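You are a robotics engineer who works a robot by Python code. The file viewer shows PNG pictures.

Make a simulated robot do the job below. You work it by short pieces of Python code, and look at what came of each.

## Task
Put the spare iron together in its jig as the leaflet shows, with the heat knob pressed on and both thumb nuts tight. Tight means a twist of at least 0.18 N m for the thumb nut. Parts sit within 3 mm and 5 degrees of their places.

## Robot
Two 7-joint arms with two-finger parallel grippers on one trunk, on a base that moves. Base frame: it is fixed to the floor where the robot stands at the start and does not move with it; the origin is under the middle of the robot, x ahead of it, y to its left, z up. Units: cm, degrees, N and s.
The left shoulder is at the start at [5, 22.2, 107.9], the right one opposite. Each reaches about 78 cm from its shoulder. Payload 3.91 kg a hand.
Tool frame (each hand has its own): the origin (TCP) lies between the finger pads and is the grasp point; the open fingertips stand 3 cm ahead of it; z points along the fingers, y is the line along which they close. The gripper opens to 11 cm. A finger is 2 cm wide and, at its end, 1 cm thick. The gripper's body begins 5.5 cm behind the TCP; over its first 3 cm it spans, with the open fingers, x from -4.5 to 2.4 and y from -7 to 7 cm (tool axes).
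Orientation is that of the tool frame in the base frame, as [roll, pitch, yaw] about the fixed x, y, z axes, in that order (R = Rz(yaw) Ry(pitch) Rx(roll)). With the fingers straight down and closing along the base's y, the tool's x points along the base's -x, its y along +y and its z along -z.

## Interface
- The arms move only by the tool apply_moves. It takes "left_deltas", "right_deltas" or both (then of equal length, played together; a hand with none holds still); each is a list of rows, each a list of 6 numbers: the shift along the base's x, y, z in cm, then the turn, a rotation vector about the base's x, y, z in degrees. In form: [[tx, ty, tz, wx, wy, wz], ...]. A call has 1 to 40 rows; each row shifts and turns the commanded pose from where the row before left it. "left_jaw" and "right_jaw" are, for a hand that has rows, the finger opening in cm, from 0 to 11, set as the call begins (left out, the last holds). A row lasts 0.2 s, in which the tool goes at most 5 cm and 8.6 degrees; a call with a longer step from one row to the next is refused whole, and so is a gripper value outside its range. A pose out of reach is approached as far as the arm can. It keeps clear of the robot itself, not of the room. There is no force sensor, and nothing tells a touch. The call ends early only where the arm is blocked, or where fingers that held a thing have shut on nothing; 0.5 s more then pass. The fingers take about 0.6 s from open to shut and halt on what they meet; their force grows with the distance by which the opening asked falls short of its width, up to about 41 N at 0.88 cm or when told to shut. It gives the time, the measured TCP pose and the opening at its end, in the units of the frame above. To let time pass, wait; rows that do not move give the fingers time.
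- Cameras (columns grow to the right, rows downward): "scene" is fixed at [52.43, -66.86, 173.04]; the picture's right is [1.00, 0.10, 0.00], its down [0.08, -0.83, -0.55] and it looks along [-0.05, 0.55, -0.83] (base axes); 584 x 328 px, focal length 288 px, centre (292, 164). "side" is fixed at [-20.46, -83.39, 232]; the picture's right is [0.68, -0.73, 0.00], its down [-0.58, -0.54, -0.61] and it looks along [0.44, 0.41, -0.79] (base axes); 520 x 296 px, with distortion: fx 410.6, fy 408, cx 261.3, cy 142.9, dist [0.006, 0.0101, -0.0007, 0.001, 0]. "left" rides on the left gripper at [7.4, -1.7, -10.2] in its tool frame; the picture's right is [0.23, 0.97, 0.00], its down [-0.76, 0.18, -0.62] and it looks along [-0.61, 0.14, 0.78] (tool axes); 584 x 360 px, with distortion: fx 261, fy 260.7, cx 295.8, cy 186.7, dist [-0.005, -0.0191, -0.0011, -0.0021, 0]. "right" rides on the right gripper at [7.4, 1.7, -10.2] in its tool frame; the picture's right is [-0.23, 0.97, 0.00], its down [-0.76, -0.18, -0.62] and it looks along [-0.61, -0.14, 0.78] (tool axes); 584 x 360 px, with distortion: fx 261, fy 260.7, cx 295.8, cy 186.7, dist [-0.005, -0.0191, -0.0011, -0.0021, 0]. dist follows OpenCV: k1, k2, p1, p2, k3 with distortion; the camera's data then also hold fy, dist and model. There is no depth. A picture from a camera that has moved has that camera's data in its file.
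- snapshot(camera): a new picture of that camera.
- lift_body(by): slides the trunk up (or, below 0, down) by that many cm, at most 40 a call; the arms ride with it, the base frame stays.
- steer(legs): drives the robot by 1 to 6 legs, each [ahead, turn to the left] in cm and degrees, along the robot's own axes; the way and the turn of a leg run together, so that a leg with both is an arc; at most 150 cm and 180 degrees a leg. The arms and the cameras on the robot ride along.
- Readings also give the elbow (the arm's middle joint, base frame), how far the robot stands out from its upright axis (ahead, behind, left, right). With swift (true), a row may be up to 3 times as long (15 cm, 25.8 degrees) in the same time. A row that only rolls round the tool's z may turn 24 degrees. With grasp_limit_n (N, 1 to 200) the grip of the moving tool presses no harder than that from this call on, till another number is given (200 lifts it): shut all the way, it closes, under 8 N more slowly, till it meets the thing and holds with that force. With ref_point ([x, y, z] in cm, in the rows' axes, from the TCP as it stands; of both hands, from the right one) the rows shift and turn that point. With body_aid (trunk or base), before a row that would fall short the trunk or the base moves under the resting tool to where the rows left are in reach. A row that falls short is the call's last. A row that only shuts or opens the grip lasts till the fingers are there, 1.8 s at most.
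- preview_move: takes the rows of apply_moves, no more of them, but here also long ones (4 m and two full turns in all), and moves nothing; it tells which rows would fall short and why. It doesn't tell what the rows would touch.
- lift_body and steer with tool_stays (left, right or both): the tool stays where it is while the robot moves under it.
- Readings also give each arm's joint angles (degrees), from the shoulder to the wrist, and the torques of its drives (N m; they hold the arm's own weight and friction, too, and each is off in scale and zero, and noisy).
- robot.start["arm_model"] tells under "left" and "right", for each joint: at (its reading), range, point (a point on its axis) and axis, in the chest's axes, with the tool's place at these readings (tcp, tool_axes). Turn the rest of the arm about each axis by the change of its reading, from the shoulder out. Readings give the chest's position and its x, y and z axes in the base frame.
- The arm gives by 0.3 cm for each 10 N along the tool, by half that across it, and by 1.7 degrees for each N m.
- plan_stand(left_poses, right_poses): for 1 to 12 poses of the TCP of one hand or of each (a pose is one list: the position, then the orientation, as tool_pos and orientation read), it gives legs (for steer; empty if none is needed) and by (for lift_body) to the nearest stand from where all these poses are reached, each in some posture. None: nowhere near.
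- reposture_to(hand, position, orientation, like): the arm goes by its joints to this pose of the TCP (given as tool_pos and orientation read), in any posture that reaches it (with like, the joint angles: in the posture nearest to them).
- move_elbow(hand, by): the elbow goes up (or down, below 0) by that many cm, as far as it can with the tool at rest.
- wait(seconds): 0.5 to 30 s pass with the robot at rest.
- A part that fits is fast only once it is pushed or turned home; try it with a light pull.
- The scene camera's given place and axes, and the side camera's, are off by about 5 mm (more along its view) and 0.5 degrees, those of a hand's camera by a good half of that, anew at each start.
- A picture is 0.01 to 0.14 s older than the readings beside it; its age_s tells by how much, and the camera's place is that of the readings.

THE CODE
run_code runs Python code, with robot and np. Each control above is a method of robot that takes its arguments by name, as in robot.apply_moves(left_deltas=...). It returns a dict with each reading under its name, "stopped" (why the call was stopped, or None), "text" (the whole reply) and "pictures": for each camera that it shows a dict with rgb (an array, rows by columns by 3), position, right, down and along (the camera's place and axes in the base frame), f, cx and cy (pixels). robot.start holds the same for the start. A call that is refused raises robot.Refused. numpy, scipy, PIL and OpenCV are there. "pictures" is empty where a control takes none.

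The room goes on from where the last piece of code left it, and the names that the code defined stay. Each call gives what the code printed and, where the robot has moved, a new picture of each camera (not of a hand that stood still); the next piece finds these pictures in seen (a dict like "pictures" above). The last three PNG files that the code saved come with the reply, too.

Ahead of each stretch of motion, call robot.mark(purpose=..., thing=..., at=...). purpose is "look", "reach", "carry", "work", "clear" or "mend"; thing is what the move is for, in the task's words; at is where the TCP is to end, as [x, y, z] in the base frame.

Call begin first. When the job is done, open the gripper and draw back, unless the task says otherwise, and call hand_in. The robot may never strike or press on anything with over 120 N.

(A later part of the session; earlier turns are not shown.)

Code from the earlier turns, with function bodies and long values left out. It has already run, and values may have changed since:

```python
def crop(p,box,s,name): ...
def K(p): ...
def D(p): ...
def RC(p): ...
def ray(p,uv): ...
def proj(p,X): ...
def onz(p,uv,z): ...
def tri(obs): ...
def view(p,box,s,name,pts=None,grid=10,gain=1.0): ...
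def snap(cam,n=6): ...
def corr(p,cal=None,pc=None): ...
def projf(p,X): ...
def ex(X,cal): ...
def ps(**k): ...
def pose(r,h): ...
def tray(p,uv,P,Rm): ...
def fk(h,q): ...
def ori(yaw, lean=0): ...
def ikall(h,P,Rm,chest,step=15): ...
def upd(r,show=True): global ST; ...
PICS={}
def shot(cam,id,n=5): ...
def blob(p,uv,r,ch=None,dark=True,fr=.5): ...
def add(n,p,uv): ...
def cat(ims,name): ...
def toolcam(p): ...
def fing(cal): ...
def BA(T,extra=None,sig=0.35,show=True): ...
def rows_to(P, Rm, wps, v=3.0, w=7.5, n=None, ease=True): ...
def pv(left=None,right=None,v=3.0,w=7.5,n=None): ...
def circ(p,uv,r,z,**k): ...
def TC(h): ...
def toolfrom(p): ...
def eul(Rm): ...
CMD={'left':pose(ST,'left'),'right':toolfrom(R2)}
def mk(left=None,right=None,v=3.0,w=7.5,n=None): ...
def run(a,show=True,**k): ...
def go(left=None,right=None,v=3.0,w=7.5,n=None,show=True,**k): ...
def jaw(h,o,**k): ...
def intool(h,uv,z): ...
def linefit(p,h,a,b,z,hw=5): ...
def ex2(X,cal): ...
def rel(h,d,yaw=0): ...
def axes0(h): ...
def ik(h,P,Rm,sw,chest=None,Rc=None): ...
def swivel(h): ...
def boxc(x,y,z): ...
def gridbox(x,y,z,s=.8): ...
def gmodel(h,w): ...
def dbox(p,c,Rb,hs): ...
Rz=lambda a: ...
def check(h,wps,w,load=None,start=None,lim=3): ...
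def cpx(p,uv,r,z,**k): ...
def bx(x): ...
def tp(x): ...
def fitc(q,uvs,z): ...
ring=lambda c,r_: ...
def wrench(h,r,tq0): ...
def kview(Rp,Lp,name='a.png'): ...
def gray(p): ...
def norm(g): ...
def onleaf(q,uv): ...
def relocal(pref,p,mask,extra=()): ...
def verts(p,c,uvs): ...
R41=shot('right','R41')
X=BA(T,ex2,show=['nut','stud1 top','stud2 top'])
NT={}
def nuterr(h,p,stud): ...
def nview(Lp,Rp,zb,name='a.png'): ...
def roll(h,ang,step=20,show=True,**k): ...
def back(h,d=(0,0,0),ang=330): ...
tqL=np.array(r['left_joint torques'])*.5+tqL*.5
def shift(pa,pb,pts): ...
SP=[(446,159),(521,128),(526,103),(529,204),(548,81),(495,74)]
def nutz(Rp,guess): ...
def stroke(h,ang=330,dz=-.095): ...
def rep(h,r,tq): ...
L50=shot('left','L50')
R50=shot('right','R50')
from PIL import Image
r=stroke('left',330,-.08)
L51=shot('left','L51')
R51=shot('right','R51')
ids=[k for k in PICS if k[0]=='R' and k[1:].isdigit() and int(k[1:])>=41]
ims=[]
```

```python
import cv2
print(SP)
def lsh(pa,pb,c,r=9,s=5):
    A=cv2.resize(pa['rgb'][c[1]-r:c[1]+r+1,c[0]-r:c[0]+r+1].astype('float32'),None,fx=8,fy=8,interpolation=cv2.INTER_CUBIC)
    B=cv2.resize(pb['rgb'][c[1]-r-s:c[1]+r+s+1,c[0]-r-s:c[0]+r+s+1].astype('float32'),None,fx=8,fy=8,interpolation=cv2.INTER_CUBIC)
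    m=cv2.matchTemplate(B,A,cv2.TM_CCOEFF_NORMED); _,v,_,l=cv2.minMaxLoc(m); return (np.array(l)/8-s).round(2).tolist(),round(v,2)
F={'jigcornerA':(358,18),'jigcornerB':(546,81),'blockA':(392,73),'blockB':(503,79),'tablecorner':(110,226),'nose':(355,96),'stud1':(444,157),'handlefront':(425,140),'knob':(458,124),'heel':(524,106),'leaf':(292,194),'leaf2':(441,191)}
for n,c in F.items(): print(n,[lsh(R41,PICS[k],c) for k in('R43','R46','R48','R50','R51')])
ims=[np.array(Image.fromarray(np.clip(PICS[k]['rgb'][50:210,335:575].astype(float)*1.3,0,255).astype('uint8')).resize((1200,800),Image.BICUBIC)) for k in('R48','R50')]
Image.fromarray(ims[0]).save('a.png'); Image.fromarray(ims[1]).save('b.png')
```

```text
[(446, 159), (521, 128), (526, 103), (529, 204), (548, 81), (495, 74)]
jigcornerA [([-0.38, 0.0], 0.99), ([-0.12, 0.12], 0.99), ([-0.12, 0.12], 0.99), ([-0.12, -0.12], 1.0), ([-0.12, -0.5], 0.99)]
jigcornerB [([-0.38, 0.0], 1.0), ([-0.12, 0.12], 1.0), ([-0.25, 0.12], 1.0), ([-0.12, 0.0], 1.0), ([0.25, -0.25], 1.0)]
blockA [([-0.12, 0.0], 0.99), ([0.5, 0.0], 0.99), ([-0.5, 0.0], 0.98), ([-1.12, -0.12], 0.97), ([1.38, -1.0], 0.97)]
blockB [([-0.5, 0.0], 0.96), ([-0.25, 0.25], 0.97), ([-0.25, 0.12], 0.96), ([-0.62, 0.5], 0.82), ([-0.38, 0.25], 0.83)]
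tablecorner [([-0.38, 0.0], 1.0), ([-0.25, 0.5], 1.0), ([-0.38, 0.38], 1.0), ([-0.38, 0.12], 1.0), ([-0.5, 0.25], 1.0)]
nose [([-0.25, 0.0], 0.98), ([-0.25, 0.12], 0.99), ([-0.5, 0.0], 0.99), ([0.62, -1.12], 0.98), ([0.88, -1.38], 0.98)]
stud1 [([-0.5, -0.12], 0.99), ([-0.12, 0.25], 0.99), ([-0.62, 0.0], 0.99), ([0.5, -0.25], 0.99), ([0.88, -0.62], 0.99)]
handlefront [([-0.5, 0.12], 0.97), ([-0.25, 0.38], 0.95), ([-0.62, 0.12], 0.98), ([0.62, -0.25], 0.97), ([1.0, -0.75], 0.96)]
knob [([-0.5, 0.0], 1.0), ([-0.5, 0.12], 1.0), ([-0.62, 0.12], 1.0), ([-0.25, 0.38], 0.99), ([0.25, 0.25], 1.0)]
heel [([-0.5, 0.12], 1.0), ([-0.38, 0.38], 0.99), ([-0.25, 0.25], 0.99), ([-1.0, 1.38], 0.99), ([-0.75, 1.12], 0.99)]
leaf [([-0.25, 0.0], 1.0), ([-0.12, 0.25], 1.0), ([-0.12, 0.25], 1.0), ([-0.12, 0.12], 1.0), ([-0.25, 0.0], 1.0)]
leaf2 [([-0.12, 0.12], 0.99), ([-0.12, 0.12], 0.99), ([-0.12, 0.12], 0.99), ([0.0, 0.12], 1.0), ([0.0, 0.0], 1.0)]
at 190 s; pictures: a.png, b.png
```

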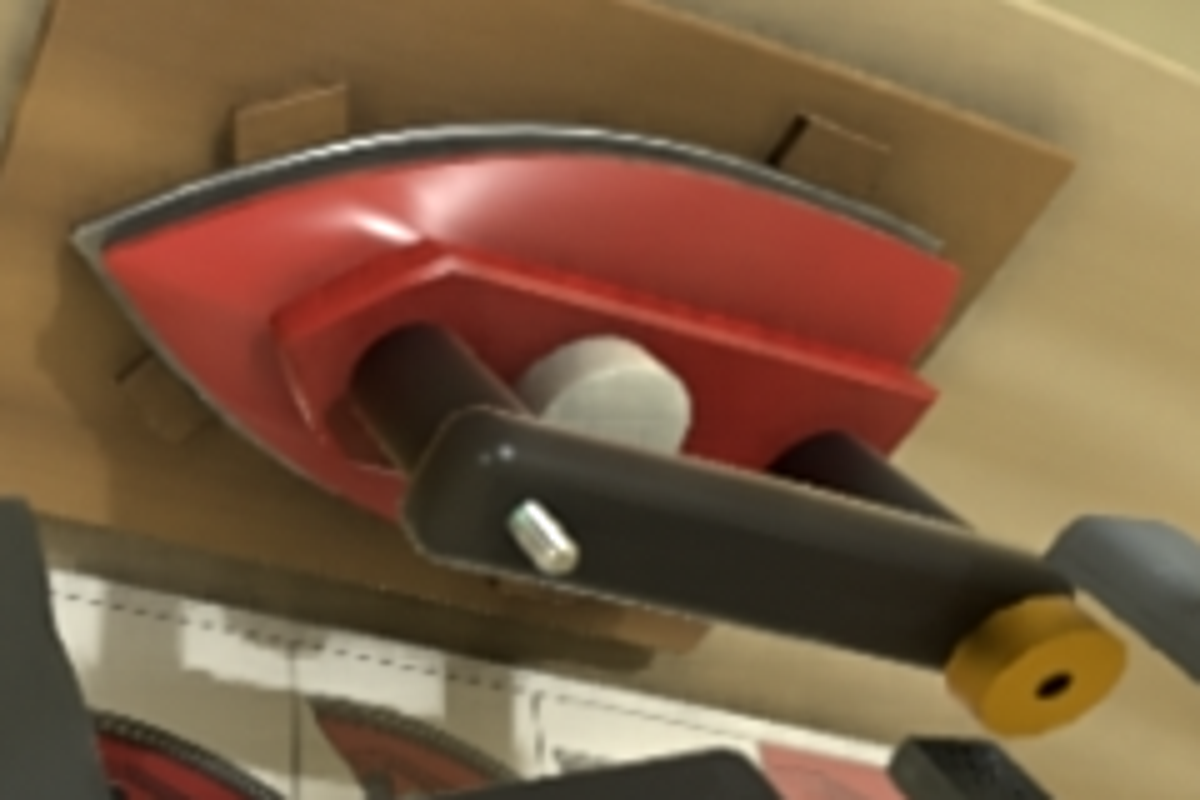

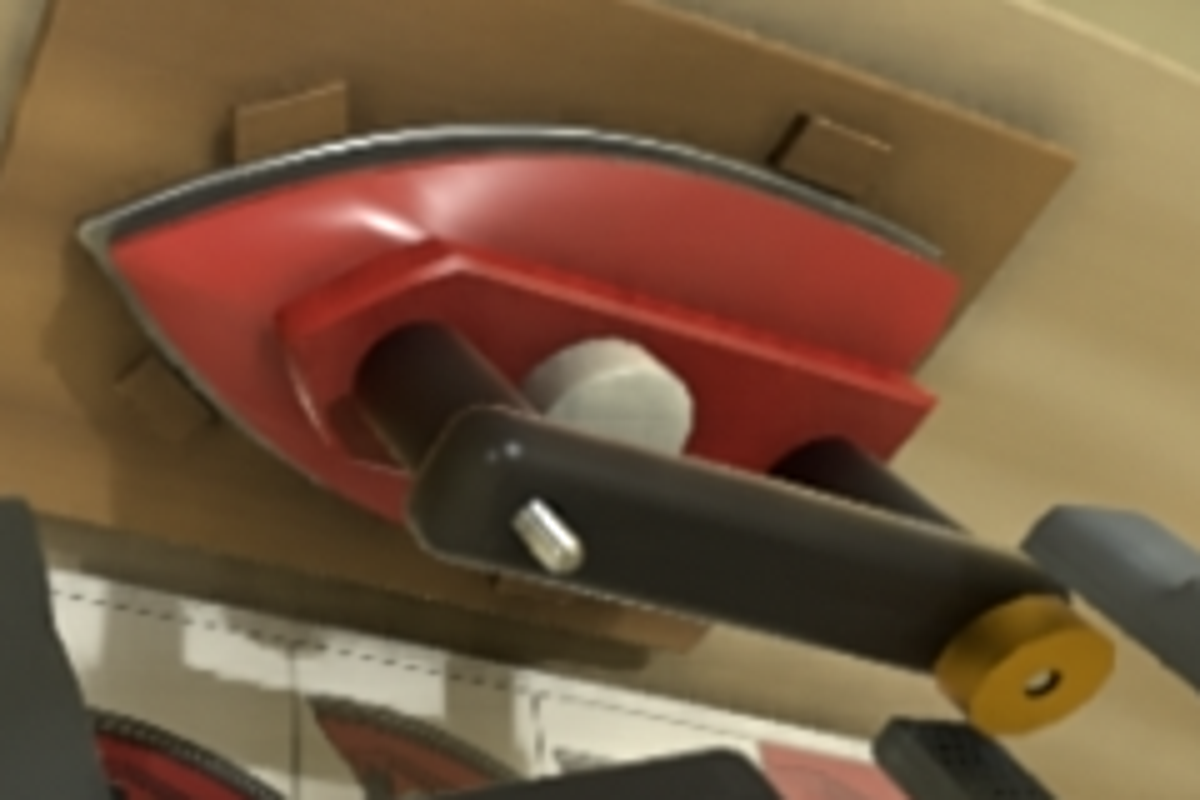

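```python
from scipy.optimize import least_squares
from scipy.special import erf
def tipfit(p,c):
    c=np.round(c).astype(int); yy,xx=np.mgrid[c[1]-9:c[1]+10,c[0]-9:c[0]+10]; I=p['rgb'][yy,xx].astype(float); I=(I/255)**2.2
    def model(x):
        h=.5*(1-erf((np.hypot((xx-x[0]),(yy-x[1])/x[6])-x[2])/x[7])); t=.5*(1-erf((np.hypot((xx-x[3]),(yy-x[4])/x[6])-x[5])/x[7]))
        A=np.stack([(1-h).ravel(),(h-t*h).ravel(),(t*h).ravel()],1); co=np.linalg.lstsq(A,I.reshape(-1,3),rcond=None)[0]; return (A@co-I.reshape(-1,3)).ravel()
    s=least_squares(model,[c[0],c[1],6,c[0],c[1]-.7,4,.87,1.]); x=s.x; return x[:2].round(2),(x[3:5]-x[:2]).round(2),x[[2,5,6,7]].round(2)
for k,c in(('L49',(297,156)),('L50',(297,156)),('L51',(295,157))): print(k,tipfit(PICS[k],c))
tq=[]
for i in range(12):
    s=robot.snapshot(camera='left'); 
    if 'left_joint torques' in s: tq.append(s['left_joint torques'])
print(list(s.keys())); print(np.array(tq)[:,6] if tq else None)
```

```text
L49 (array([297.36, 156.35]), array([ 0.07, -1.1 ]), array([6.21, 3.74, 0.87, 1.04]))
L50 (array([297.36, 156.34]), array([ 0.07, -1.1 ]), array([6.21, 3.74, 0.87, 1.04]))
L51 (array([294.92, 157.55]), array([-0.01, -1.22]), array([6.27, 3.68, 0.86, 1.  ]))
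['stopped', 'text', 'taken', 'pictures']
None
at 190 s; pictures: none, as the robot has not moved
```

```python
print({k:np.round(v,2) for k,v in X.items() if 'nut' in k.lower() or 'stud' in k.lower() or 'handle' in k.lower()})
print(list(PICS))
a=view(PICS['L50'],(360,115,480,270),7,'a.png',gain=1.5)
b=view(PICS['R42'],(515,160,575,220),14,'b.png',gain=1.6)
c=view(PICS['R43'],(515,160,575,220),14,'b.png',gain=1.6); cat([b,c],'b.png')
```

```text
{'nutR': array([ 62.31, -48.72,  83.41]), 'nutL': array([48.14,  7.39, 83.41]), 'stud2 top': array([50.12, -3.85, 94.88]), 'stud1 bot': array([ 49.75, -14.22,  83.9 ]), 'stud2 bot': array([50.14, -3.85, 83.9 ]), 'handle h1': array([64.56, 22.36, 87.94]), 'stud1 top0': array([ 49.74, -14.25,  94.53]), 'stud1 top': array([ 49.74, -14.22,  94.9 ]), 'handle h2': array([74.99, 22.67, 87.95])}
['R1', 'L1', 'left0', 'right0', 'R2', 'R3', 'R4', 'R5', 'R6', 'R7', 'R8', 'R9', 'R10', 'R11', 'R12', 'R13', 'R14', 'R15', 'R16', 'R17', 'R18', 'R19', 'R20', 'L2', 'scene1', 'side1', 'L3', 'L4', 'L5', 'L6', 'L7', 'L8', 'L9', 'L10', 'L11', 'L12', 'L13', 'L14', 'L15', 'L16', 'L17', 'L18', 'L19', 'L20', 'L21', 'L22', 'L23', 'R21', 'L24', 'R22', 'R23', 'R24', 'R25', 'L25', 'R26', 'L26', 'Rk0', 'Rk1', 'Rk2', 'R27', 'L27', 'R28', 'L28', 'R29', 'L29', 'R30', 'L30', 'L31', 'R31', 'L32', 'L33', 'L34', 'R34', 'L35', 'R35', 'L36', 'R36', 'L37', 'R37', 'L38', 'R38', 'L39', 'R39', 'L40', 'R40', 'L41', 'R41', 'L42', 'R42', 'L43', 'R43', 'L44', 'R44', 'L45', 'R45', 'L46', 'R46', 'L47', 'L48', 'R48', 'Ls', 'Rs', 'L49', 'L50', 'R50', 'L51', 'R51']
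at 190 s; pictures: a.png, b.png
```

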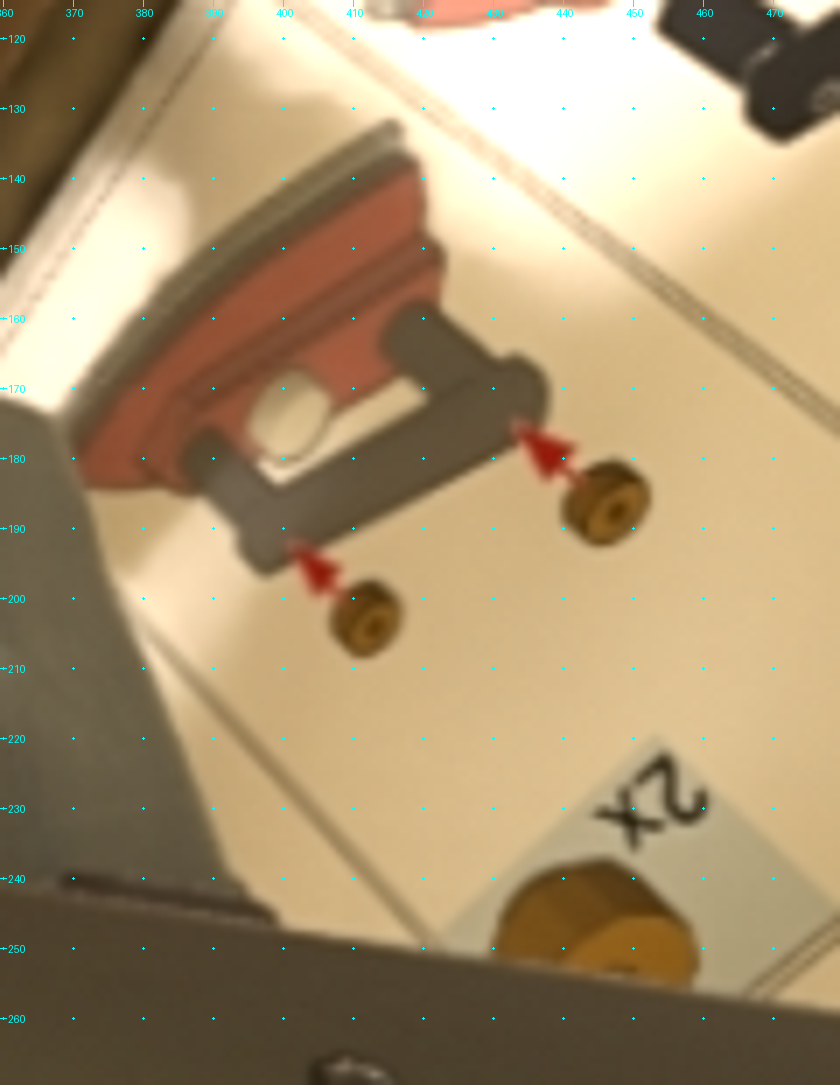

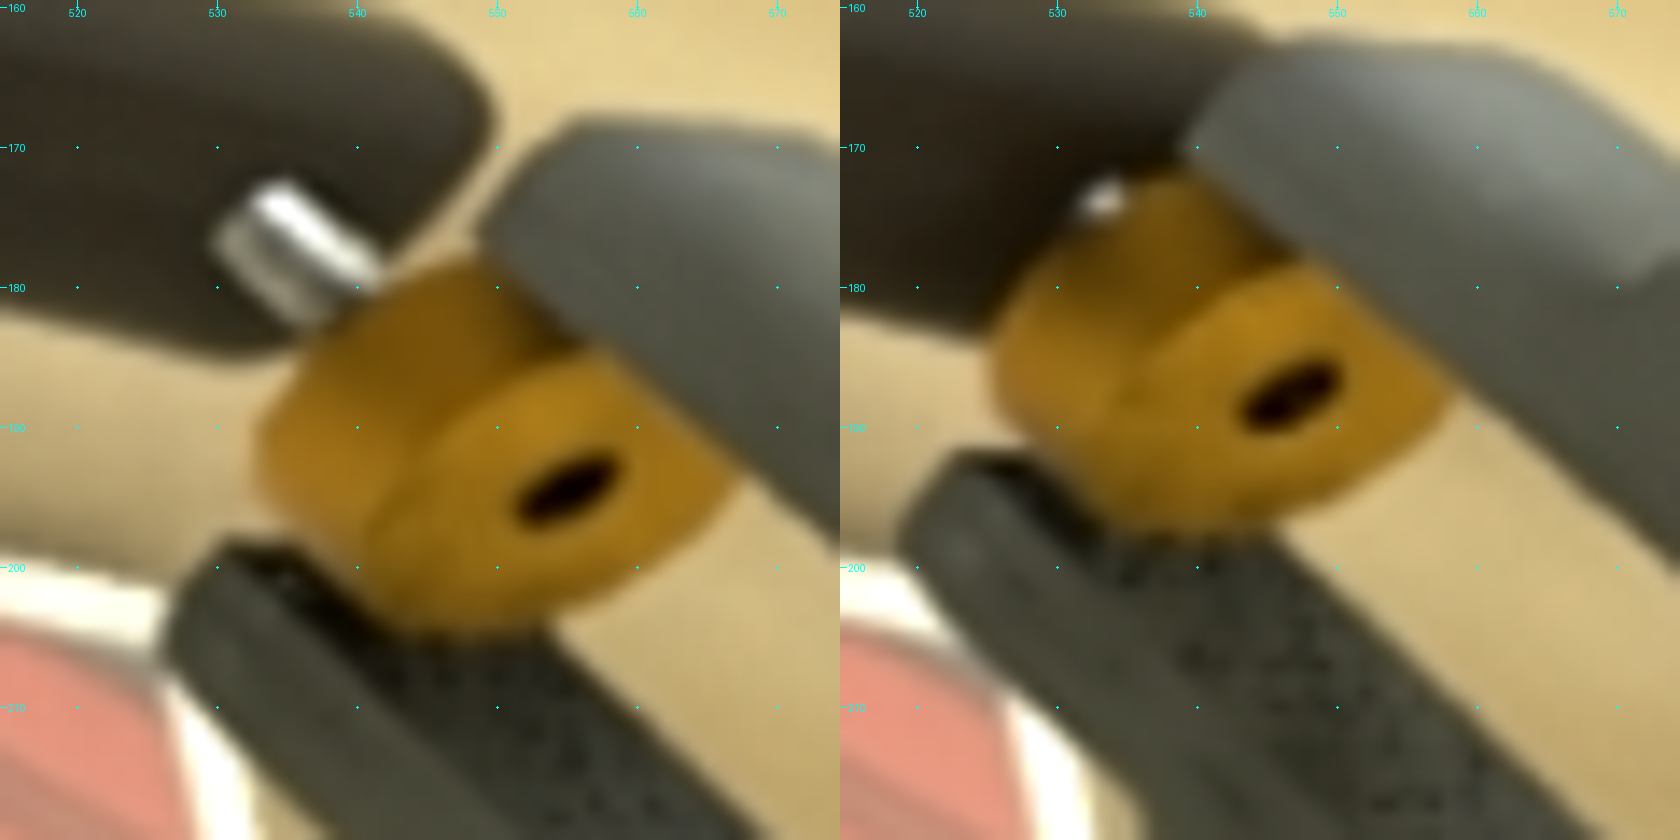

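```python
def tipfit2(p,c,d0=-3):
    c=np.round(c).astype(int); yy,xx=np.mgrid[c[1]-9:c[1]+10,c[0]-9:c[0]+10]; I=p['rgb'][yy,xx].astype(float)/255
    def model(x):
        h=.5*(1-erf((np.hypot((xx-x[0]),(yy-x[1])/.87)-x[2])/x[5])); t=.5*(1-erf((np.hypot((xx-x[3]),(yy-x[4])/.87)-4.0)/x[5]))
        A=np.stack([(1-h).ravel(),(h-t*h).ravel(),(t*h).ravel()],1); co=np.linalg.lstsq(A,I.reshape(-1,3),rcond=None)[0]; return (A@co-I.reshape(-1,3)).ravel()
    s=least_squares(model,[c[0],c[1],6,c[0],c[1]+d0,1.]); x=s.x; return x[:2].round(2),(x[3:5]-x[:2]).round(2),x[[2,5]].round(2)
for k,c,d in(('L43',(295,155),-6),('L44',(295,155),-5.5),('L45',(295,155),-5),('L46',(294,156),-5),('L47',(295,156),-4),('L48',(294,156),-4),('L49',(297,156),-1),('L51',(295,157),-1)): print(k,tipfit2(PICS[k],c,d))
p=corr(R41); s=X['stud1 top']
a=view(R41,(428,140,462,174),24,'a.png',gain=1.3,pts=projf(p,np.r_[ring(s,.2),ring(np.r_[s[:2],93.52],.3)]))
s=X['stud2 top']
b=view(R41,(520,162,554,196),24,'a.png',gain=1.3,pts=projf(p,np.r_[ring(s,.2),ring(np.r_[s[:2],93.52],.3)])); cat([a,b],'a.png')
```

```text
L43 (array([294.5 , 154.85]), array([-5.75, -5.55]), array([5.73, 1.12]))
L44 (array([294.58, 154.64]), array([ 0.03, -4.74]), array([5.76, 1.19]))
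L45 (array([294.57, 154.86]), array([-0.09, -4.31]), array([5.67, 1.19]))
L46 (array([293.95, 155.66]), array([-0.47, -4.35]), array([5.79, 1.17]))
L47 (array([294.68, 155.75]), array([ 0.01, -3.26]), array([5.73, 1.15]))
L48 (array([294.24, 155.54]), array([-0.27, -3.26]), array([5.71, 1.18]))
L49 (array([297.31, 156.38]), array([ 0.15, -1.06]), array([5.8 , 1.11]))
L51 (array([294.89, 157.55]), array([ 0.01, -1.13]), array([5.82, 1.08]))
at 190 s; pictures: a.png
```

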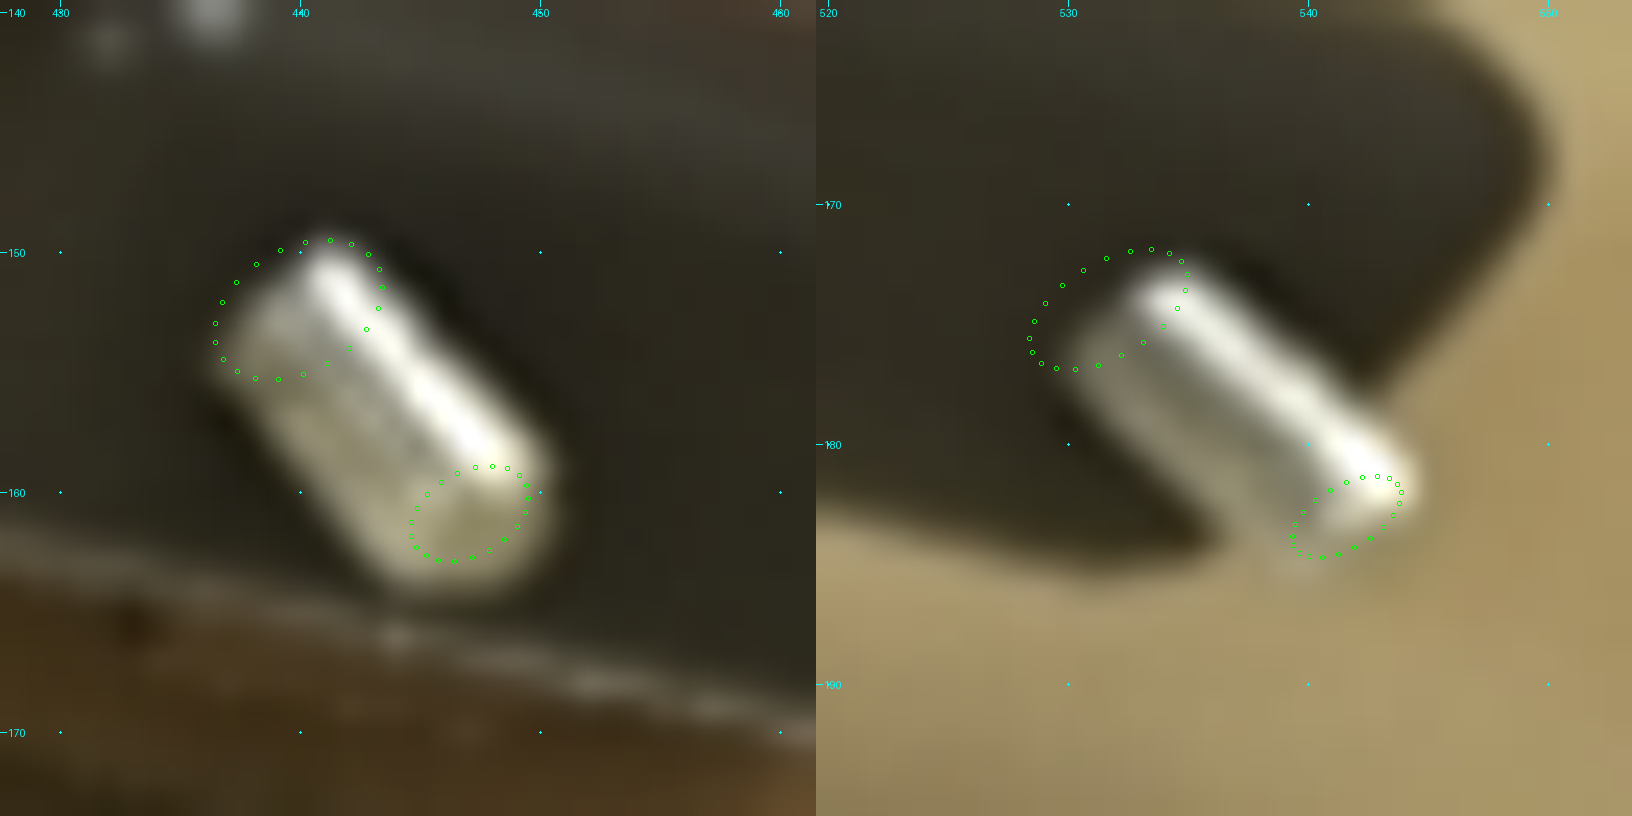

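```python
a=view(PICS['R50'],(275,180,335,220),14,'a.png',gain=1.8)
ims=[]
for k,p in PICS.items():
    if p.get('cam') not in('left','right'): continue
    try: pc=corr(p)
    except Exception: pc=p
    for n in('nutL','nutR'):
        v=X[n]-np.array(pc['position']); d=np.linalg.norm(v)
        if v@np.array(pc['along'])/d<.6: continue
        uv=projf(pc,X[n][None])[0]
        if 15<uv[0]<569 and 15<uv[1]<345:
            c=p['rgb'][int(uv[1])-2:int(uv[1])+3,int(uv[0])-2:int(uv[0])+3].reshape(-1,3).mean(0)
            if c[0]>2*c[2]: print(k,n,uv.round(),round(d),'elev',round(np.degrees(np.arcsin(-v[2]/d))))
```

```text
R1 nutR [256. 156.] 51 elev 57
right0 nutL [440. 121.] 53 elev 53
right0 nutR [186. 226.] 68 elev 39
R20 nutR [429. 104.] 32 elev 56
L13 nutL [259. 223.] 26 elev 43
L16 nutL [285. 202.] 36 elev 48
L17 nutL [284. 217.] 34 elev 45
L18 nutL [284. 224.] 34 elev 44
L23 nutL [284. 203.] 36 elev 48
R21 nutR [551.  98.] 23 elev 43
L24 nutL [327. 184.] 25 elev 52
L25 nutL [326. 183.] 25 elev 52
L26 nutL [326. 183.] 25 elev 52
L27 nutL [327. 184.] 25 elev 52
L28 nutL [327. 183.] 25 elev 52
L29 nutL [328. 183.] 25 elev 52
L30 nutL [328. 183.] 25 elev 52
R31 nutR [161. 165.] 39 elev 48
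R34 nutR [161. 164.] 39 elev 48
R35 nutR [161. 164.] 39 elev 48
R36 nutR [161. 164.] 39 elev 48
L37 nutL [283. 202.] 36 elev 48
R37 nutR [161. 164.] 39 elev 48
L38 nutL [293. 127.] 17 elev 65
R38 nutR [289. 128.] 18 elev 64
L39 nutL [293. 154.] 14 elev 59
R39 nutR [288. 152.] 15 elev 59
L40 nutL [295. 155.] 14 elev 58
R40 nutR [290. 156.] 15 elev 58
at 190 s; pictures: a.png
```

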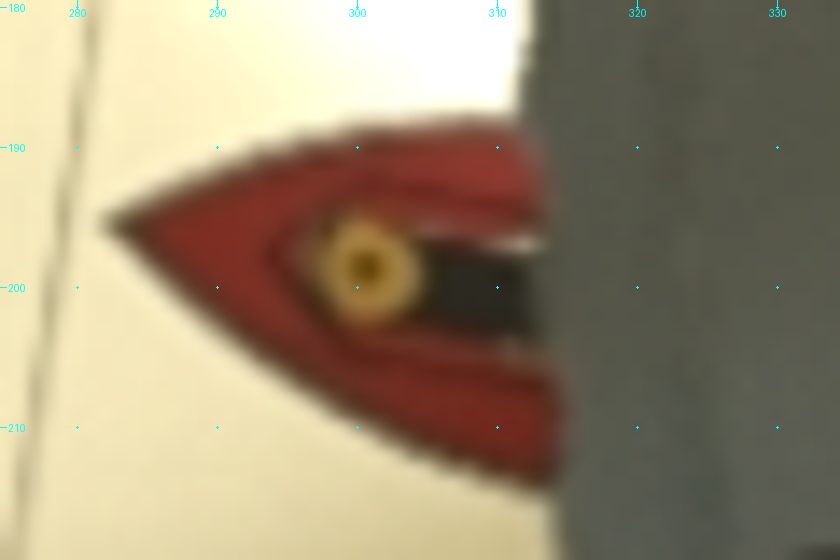

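```python
ims=[]
for k,n in(('L13','nutL'),('R21','nutR'),('L24','nutL')):
    pc=corr(PICS[k]); uv=projf(pc,X[n][None])[0].round().astype(int)
    ims.append(view(PICS[k],(uv[0]-26,uv[1]-30,uv[0]+26,uv[1]+22),10,'a.png',gain=1.2,pts=projf(pc,np.r_[ring(X[n],1.28),ring(X[n]-[0,0,1.0],1.28)[::2],ring(X[n]-[0,0,1.36],1.28)[::2]])))
cat(ims,'a.png')
ims=[]
for k,n in(('L38','nutL'),('R38','nutR'),('L39','nutL')):
    pc=corr(PICS[k]); uv=projf(pc,X[n][None])[0].round().astype(int)
    ims.append(view(PICS[k],(uv[0]-37,uv[1]-42,uv[0]+37,uv[1]+32),7,'b.png',gain=1.2,pts=projf(pc,np.r_[ring(X[n],1.28),ring(X[n]-[0,0,1.0],1.28)[::2],ring(X[n]-[0,0,1.36],1.28)[::2]])))
cat(ims,'b.png')
```

```text
at 190 s; pictures: a.png, b.png
```

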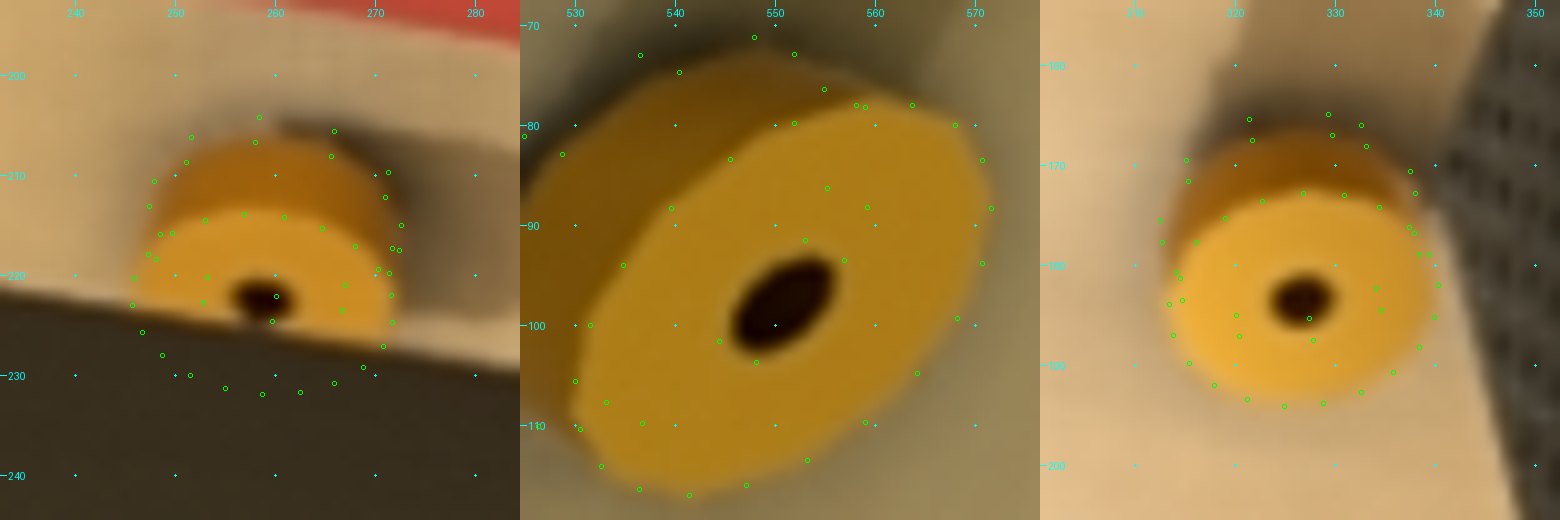

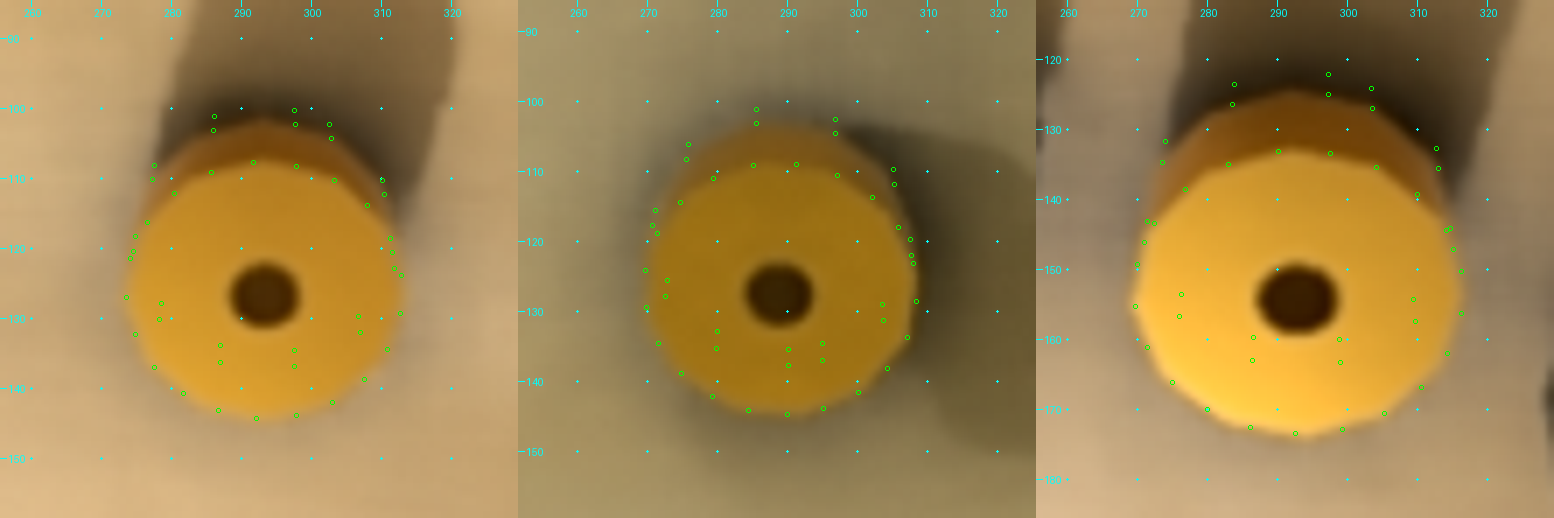

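```python
from scipy.ndimage import map_coordinates
def nutang(h,p,c,zt):
    tc=TC(h); C=intool(h,c,zt); th=np.radians(np.arange(0,360,2.)); rr=np.arange(1.05,1.5,.01)
    P=C[None,None,:]+np.stack([np.cos(th)[:,None]*rr,np.sin(th)[:,None]*rr,np.zeros((len(th),len(rr)))],-1)
    uv=projf(tc,P.reshape(-1,3)); I=p['rgb'].astype(float); Y=I[...,1]-I[...,2]
    v=map_coordinates(Y,[uv[:,1],uv[:,0]],order=3).reshape(len(th),-1); v=(v-v[:,-4:].mean(1,keepdims=True))/(v[:,:4].mean(1,keepdims=True)-v[:,-4:].mean(1,keepdims=True)); e=1.05+np.clip(v,0,1).sum(1)*.01
    mid=167 if h=='left' else 193; m=np.abs(np.degrees(th)-mid)<=60; t=th[m]
    A=np.c_[np.cos(12*t),np.sin(12*t),np.vander(t-t.mean(),4)]; co=np.linalg.lstsq(A,e[m],rcond=None)[0]
    return round(np.degrees(np.arctan2(co[1],co[0]))/12%30,1),round(np.hypot(*co[:2]),3)
for k,c,z in(('L45',(294.57,154.86),2.09),('L47',(294.7,155.75),2.05),('L48',(294.24,155.54),2.05),('L49',(297.3,156.4),1.8),('L51',(294.9,157.55),1.7)): print(k,nutang('left',PICS[k],c,z))
robot.mark(purpose='work',thing='thumb nut',at=[50.3,-4.0,96.9])
r=run({'left_deltas':[[0]*6,[-.03,0,.2,0,0,8]]+[[0,0,0,0,0,82/4]]*4},False,left_jaw=3.8); rep('left',r,tqL)
L52=shot('left','L52'); t=tipfit2(L52,(295,156),-1); print(t,nutang('left',L52,t[0],1.9)); print(intool('left',t[0],L52['tool'][0][2]-95.0))
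R52=shot('right','R52'); nview(L52,R52,93.9)
```

```text
L45 (np.float64(8.8), np.float64(0.015))
L47 (np.float64(6.1), np.float64(0.012))
L48 (np.float64(6.9), np.float64(0.012))
L49 (np.float64(9.1), np.float64(0.014))
L51 (np.float64(9.0), np.float64(0.014))
t 192.1 z 96.97 J7 -77.1 tq7 -0.05 yawerr 0.4 open 3.83 F [-0.39 -0.48 -0.44] None
(array([293.91, 157.59]), array([-0.07, -1.08]), array([5.71, 1.09])) (np.float64(10.0), np.float64(0.014))
[-0.07493067 -0.0120928   1.97      ]
at 192 s; pictures: scene, left, side, a.png
```

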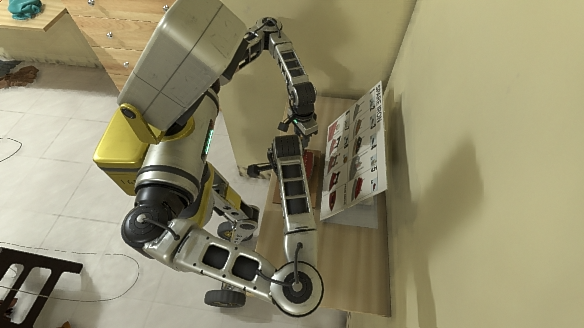

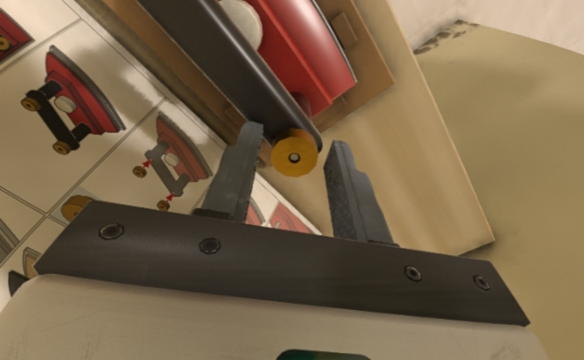

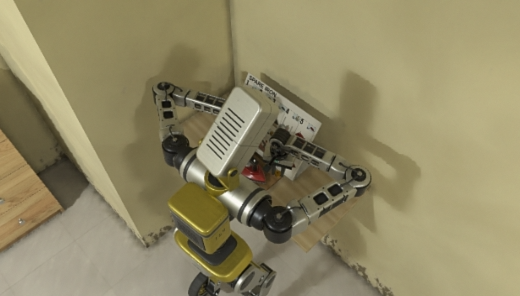

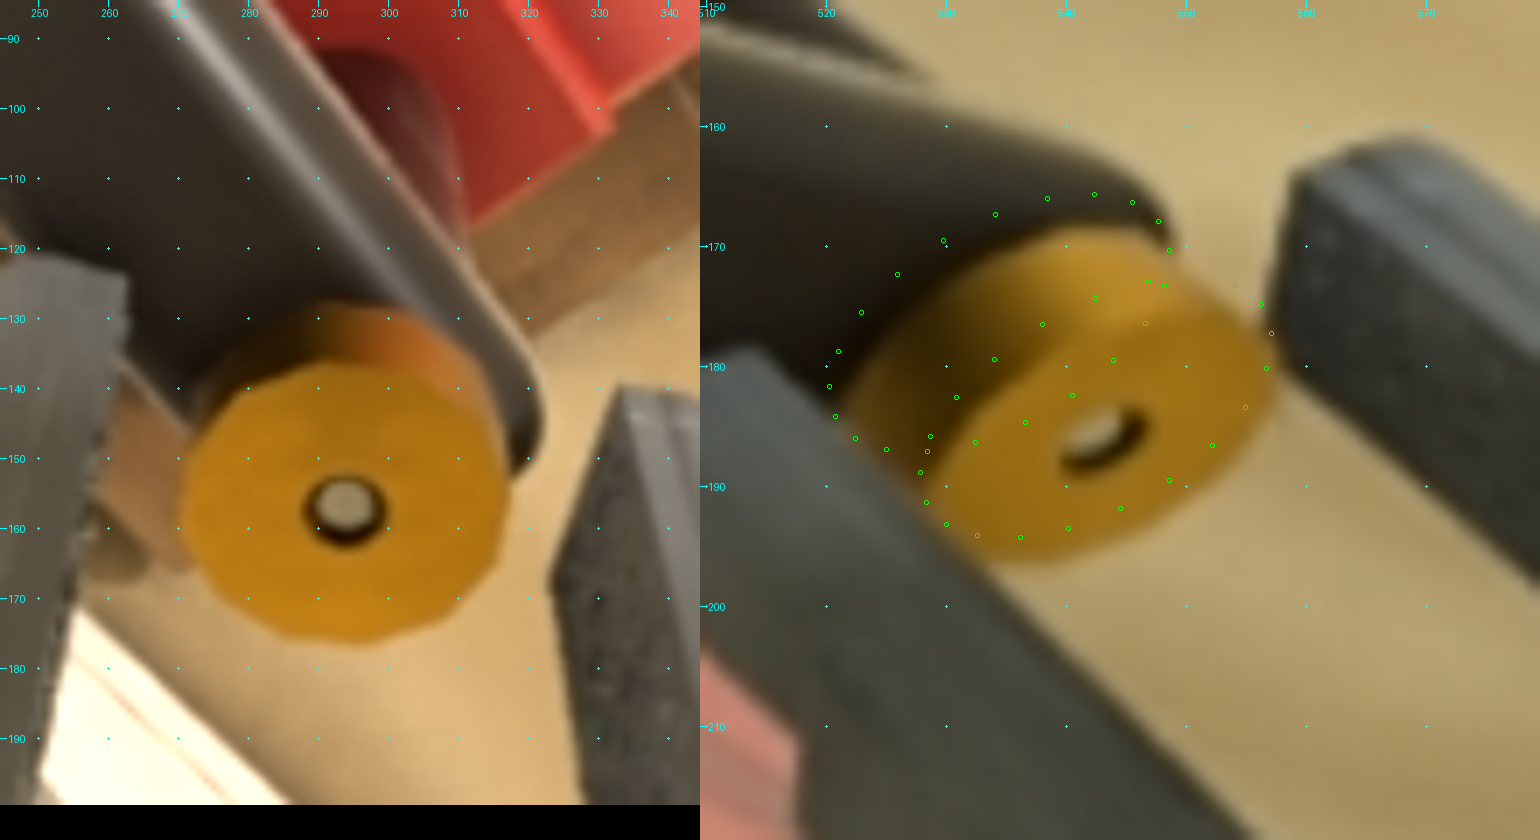

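```python
r=jaw('left',0,grasp_limit_n=25,show=False); rep('left',r,tqL)
def nstate(h,zt=1.95):
    p=shot(h,h[0].upper()+'s',3); t=tipfit2(p,(295,157) if h=='left' else (290,158),-1); print('    hole',t[0],'tip',t[1],'ang',nutang(h,p,t[0],zt)); return p
nstate('left')
for i in range(3):
    r=roll('left',-5,show=False); rep('left',r,tqL); p=nstate('left')
    if r['left_joint torques'][6]<-.38: break
R53=shot('right','R53'); nview(p,R53,93.9)
```

```text
t 193.2 z 96.96 J7 -77.4 tq7 -0.03 yawerr -0.0 open 2.49 F [ 1.8  -1.65 -0.39] None
    hole [294.26 157.74] tip [-0.03 -1.19] ang (np.float64(8.1), np.float64(0.007))
t 193.8 z 96.96 J7 -82.3 tq7 -0.22 yawerr -0.0 open 2.44 F [ 1.31 -1.84 -0.9 ] None
    hole [294.27 157.7 ] tip [-0.03 -1.18] ang (np.float64(4.2), np.float64(0.009))
t 194.2 z 96.96 J7 -87.1 tq7 -0.14 yawerr 0.4 open 2.45 F [ 1.74 -2.35  0.31] None
    hole [294.27 157.66] tip [ 0.01 -1.14] ang (np.float64(0.9), np.float64(0.017))
t 194.9 z 96.96 J7 -92.5 tq7 -0.06 yawerr -0.1 open 2.32 F [ 1.13 -1.89 -0.86] None
    hole [294.38 157.67] tip [-0.19 -1.1 ] ang (np.float64(26.5), np.float64(0.014))
at 195 s; pictures: scene, left, side, a.png
```

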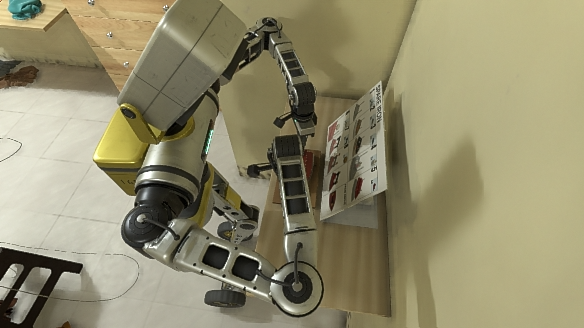

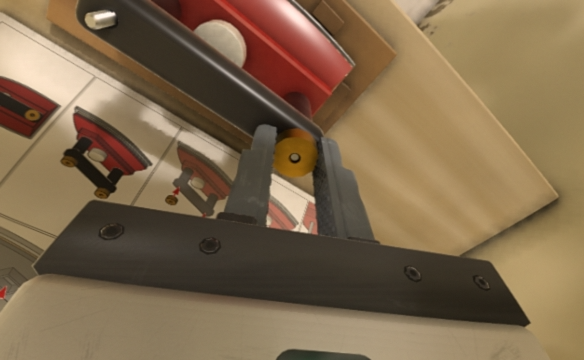

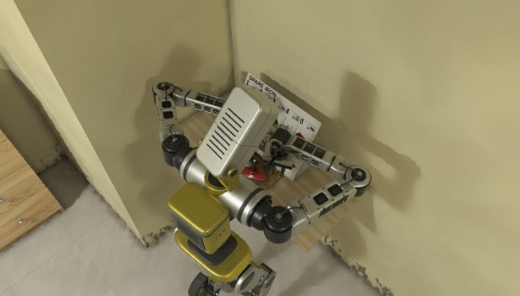

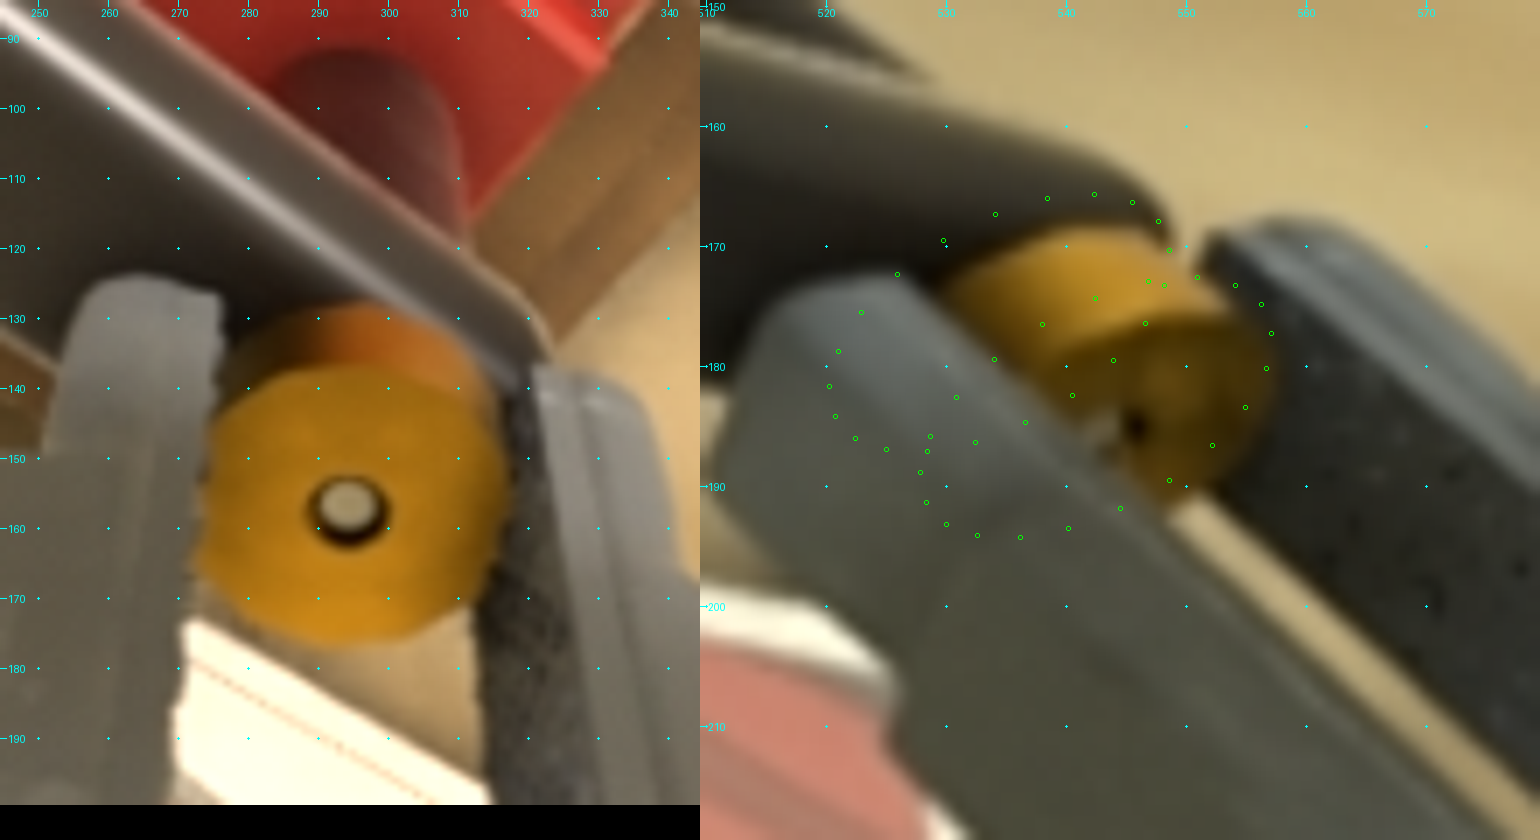

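```python
for i in range(6):
    r=roll('left',-6,show=False); rep('left',r,tqL); p=nstate('left')
    if r['left_joint torques'][6]<-.40: break
R53=shot('right','R53'); nview(p,R53,93.9)
```

```text
t 195.5 z 96.96 J7 -97.8 tq7 -0.46 yawerr 0.7 open 2.32 F [ 1.62 -2.28 -0.87] None
    hole [294.24 157.54] tip [ 0.12 -1.13] ang (np.float64(23.9), np.float64(0.01))
at 195 s; pictures: scene, left, side, a.png
```

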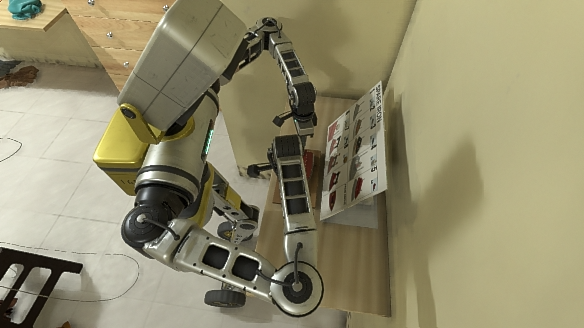

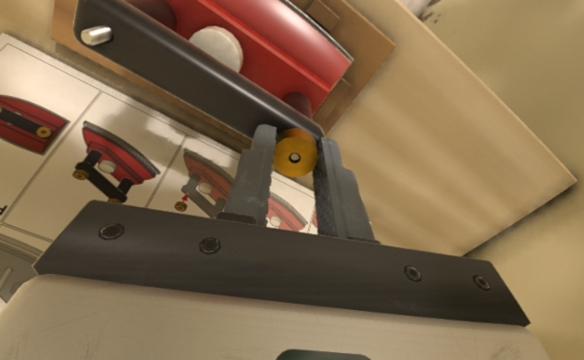

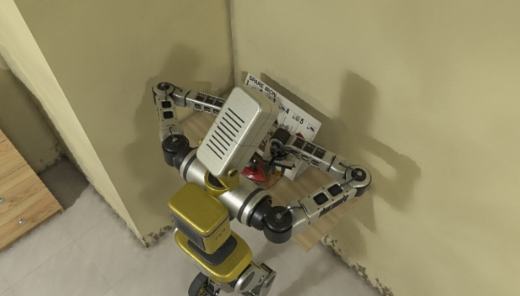

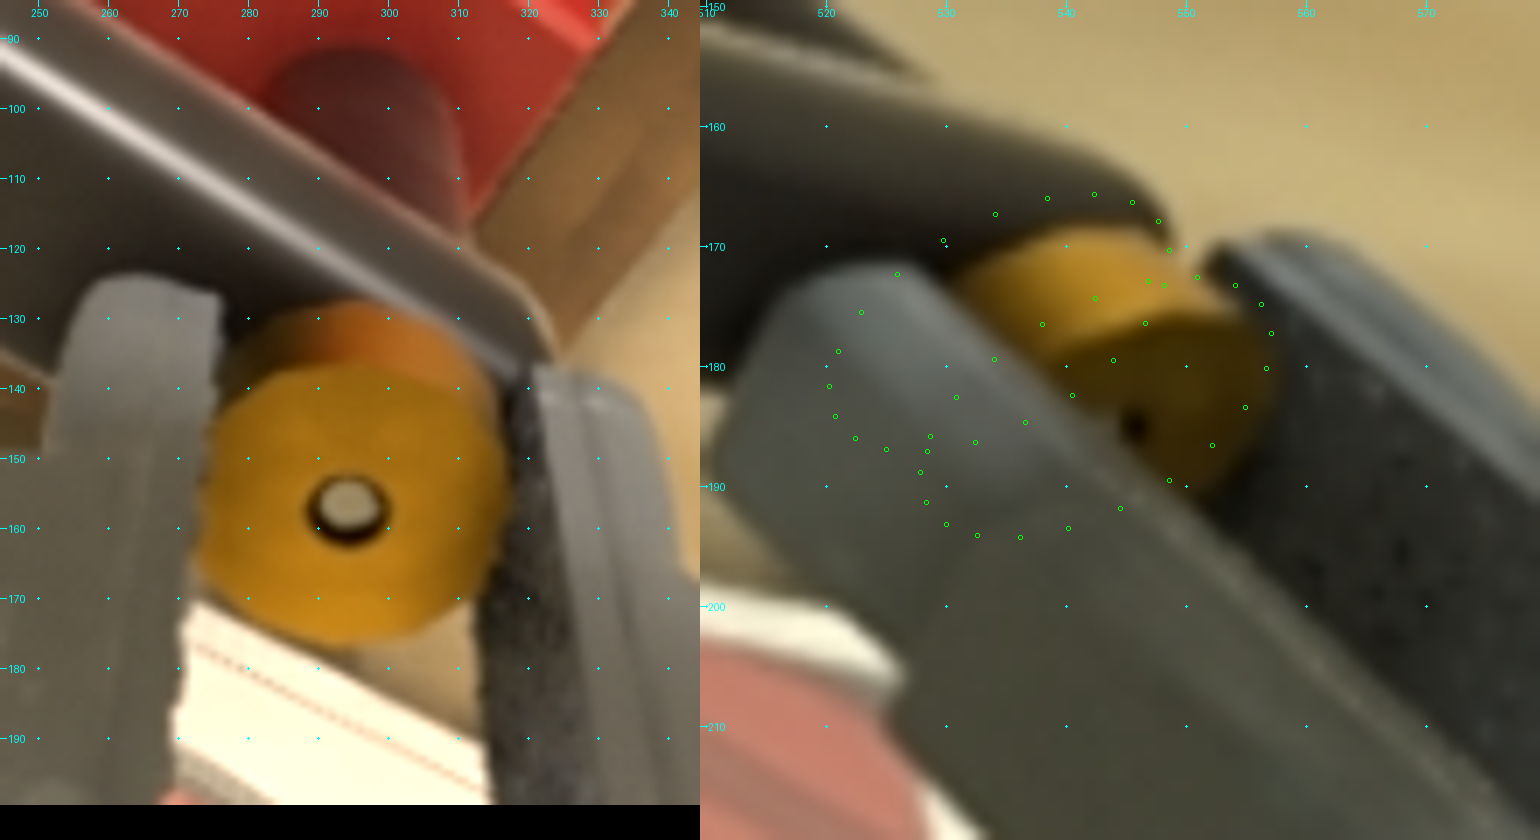

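```python
r=upd(robot.wait(seconds=.5),False); rep('left',r,tqL); nstate('left')
print([ (n,lsh(R41,R53,F[n])) for n in('stud1','jigcornerA','jigcornerB','leaf','leaf2','nose','heel')])
a0=onz(corr(R41),(447.5,161.3),94.9); d=lsh(R41,R53,F['stud1'])[0]; a1=onz(corr(R41),(447.5+d[0],161.3+d[1]),94.9); print(a0,a1)
```

```text
t 196.0 z 96.96 J7 -98.0 tq7 -0.33 yawerr 0.5 open 2.35 F [ 2.24 -2.05 -0.58] None
    hole [294.29 157.35] tip [ 0.11 -1.05] ang (np.float64(24.4), np.float64(0.01))
[('stud1', ([0.62, -0.25], 0.99)), ('jigcornerA', ([-0.12, -0.12], 0.99)), ('jigcornerB', ([-0.12, 0.0], 1.0)), ('leaf', ([-0.25, 0.12], 1.0)), ('leaf2', ([0.0, 0.12], 0.99)), ('nose', ([0.62, -1.12], 0.98)), ('heel', ([-1.0, 1.38], 0.99))]
[ 49.77096398 -14.16034484  94.9       ] [ 49.73733703 -14.12170254  94.9       ]
at 196 s; pictures: scene, side
```

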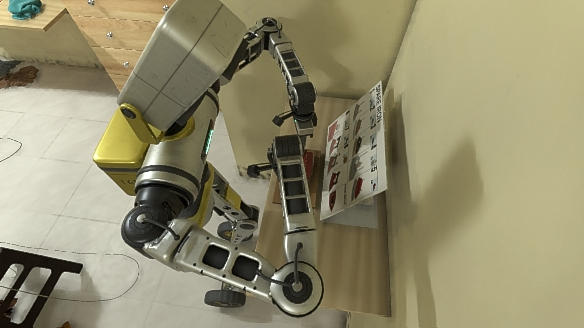

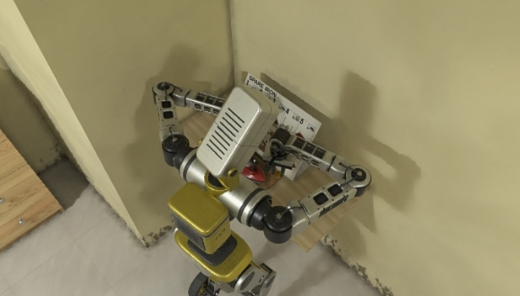

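```python
r=roll('left',-4,show=False); rep('left',r,tqL); nstate('left')
S1=X['stud1 top']+(a1-a0); Rr=ori(262); tgt=S1-Rr@NT['right']; tgt[2]=101.5; print(tgt)
wl=[rel('left',[0,0,3.2]),(np.array([49.5,4,102.5]),ori(172)),(np.array([49.,10.5,103]),ori(160))]
wr=[(CMD['right'][0]+[.3,2,0],ori(220)),(tgt,Rr)]
check('left',wl,4); check('right',wr,2.4); pv(left=wl,right=wr)
a=mk(wl,wr,3,7.5,None); print(np.cumsum(np.array(a['left_deltas']),0)[:,[0,1,2,5]].round(1)+np.r_[CMD['left'][0],0].round(1)); print(np.cumsum(np.array(a['right_deltas']),0)[:,[0,1,2,5]].round(1)+np.r_[CMD['right'][0],0])
```

```text
t 196.5 z 96.96 J7 -101.3 tq7 -0.51 yawerr 0.9 open 2.33 F [ 4.41  0.32 -0.8 ] None
    hole [294.32 157.69] tip [-0.04 -1.13] ang (np.float64(21.4), np.float64(0.008))
[ 49.6961526  -14.22246617 101.5       ]
('fing', 'stud2') 1.56 [50.4 -4.  97.3]
('fing', 'iron') 0.72 [50.4 -4.  97.3]
9 rows: every row is in reach
[[ 50.4  -4.   98.    0. ]
 [ 50.4  -3.8 100.2  -0.5]
 [ 50.1  -1.7 100.8  -5.9]
 [ 49.9   0.5 101.4 -11.3]
 [ 49.7   2.7 102.1 -16.7]
 [ 49.5   4.9 102.5 -21.6]
 [ 49.3   7.1 102.7 -25.8]
 [ 49.1   9.4 102.9 -29.9]
 [ 49.   10.5 103.  -32. ]]
[[ 48.1 -27.5 103.    3.6]
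 [ 48.2 -26.6 103.   10.7]
 [ 48.4 -25.2 102.9  17.8]
 [ 48.6 -23.2 102.6  24.9]
 [ 48.9 -21.2 102.4  32.1]
 [ 49.1 -19.2 102.1  39.2]
 [ 49.3 -17.2 101.9  46.3]
 [ 49.6 -15.2 101.6  53.4]
 [ 49.7 -14.2 101.5  57. ]]
at 197 s; pictures: scene, left, side
```

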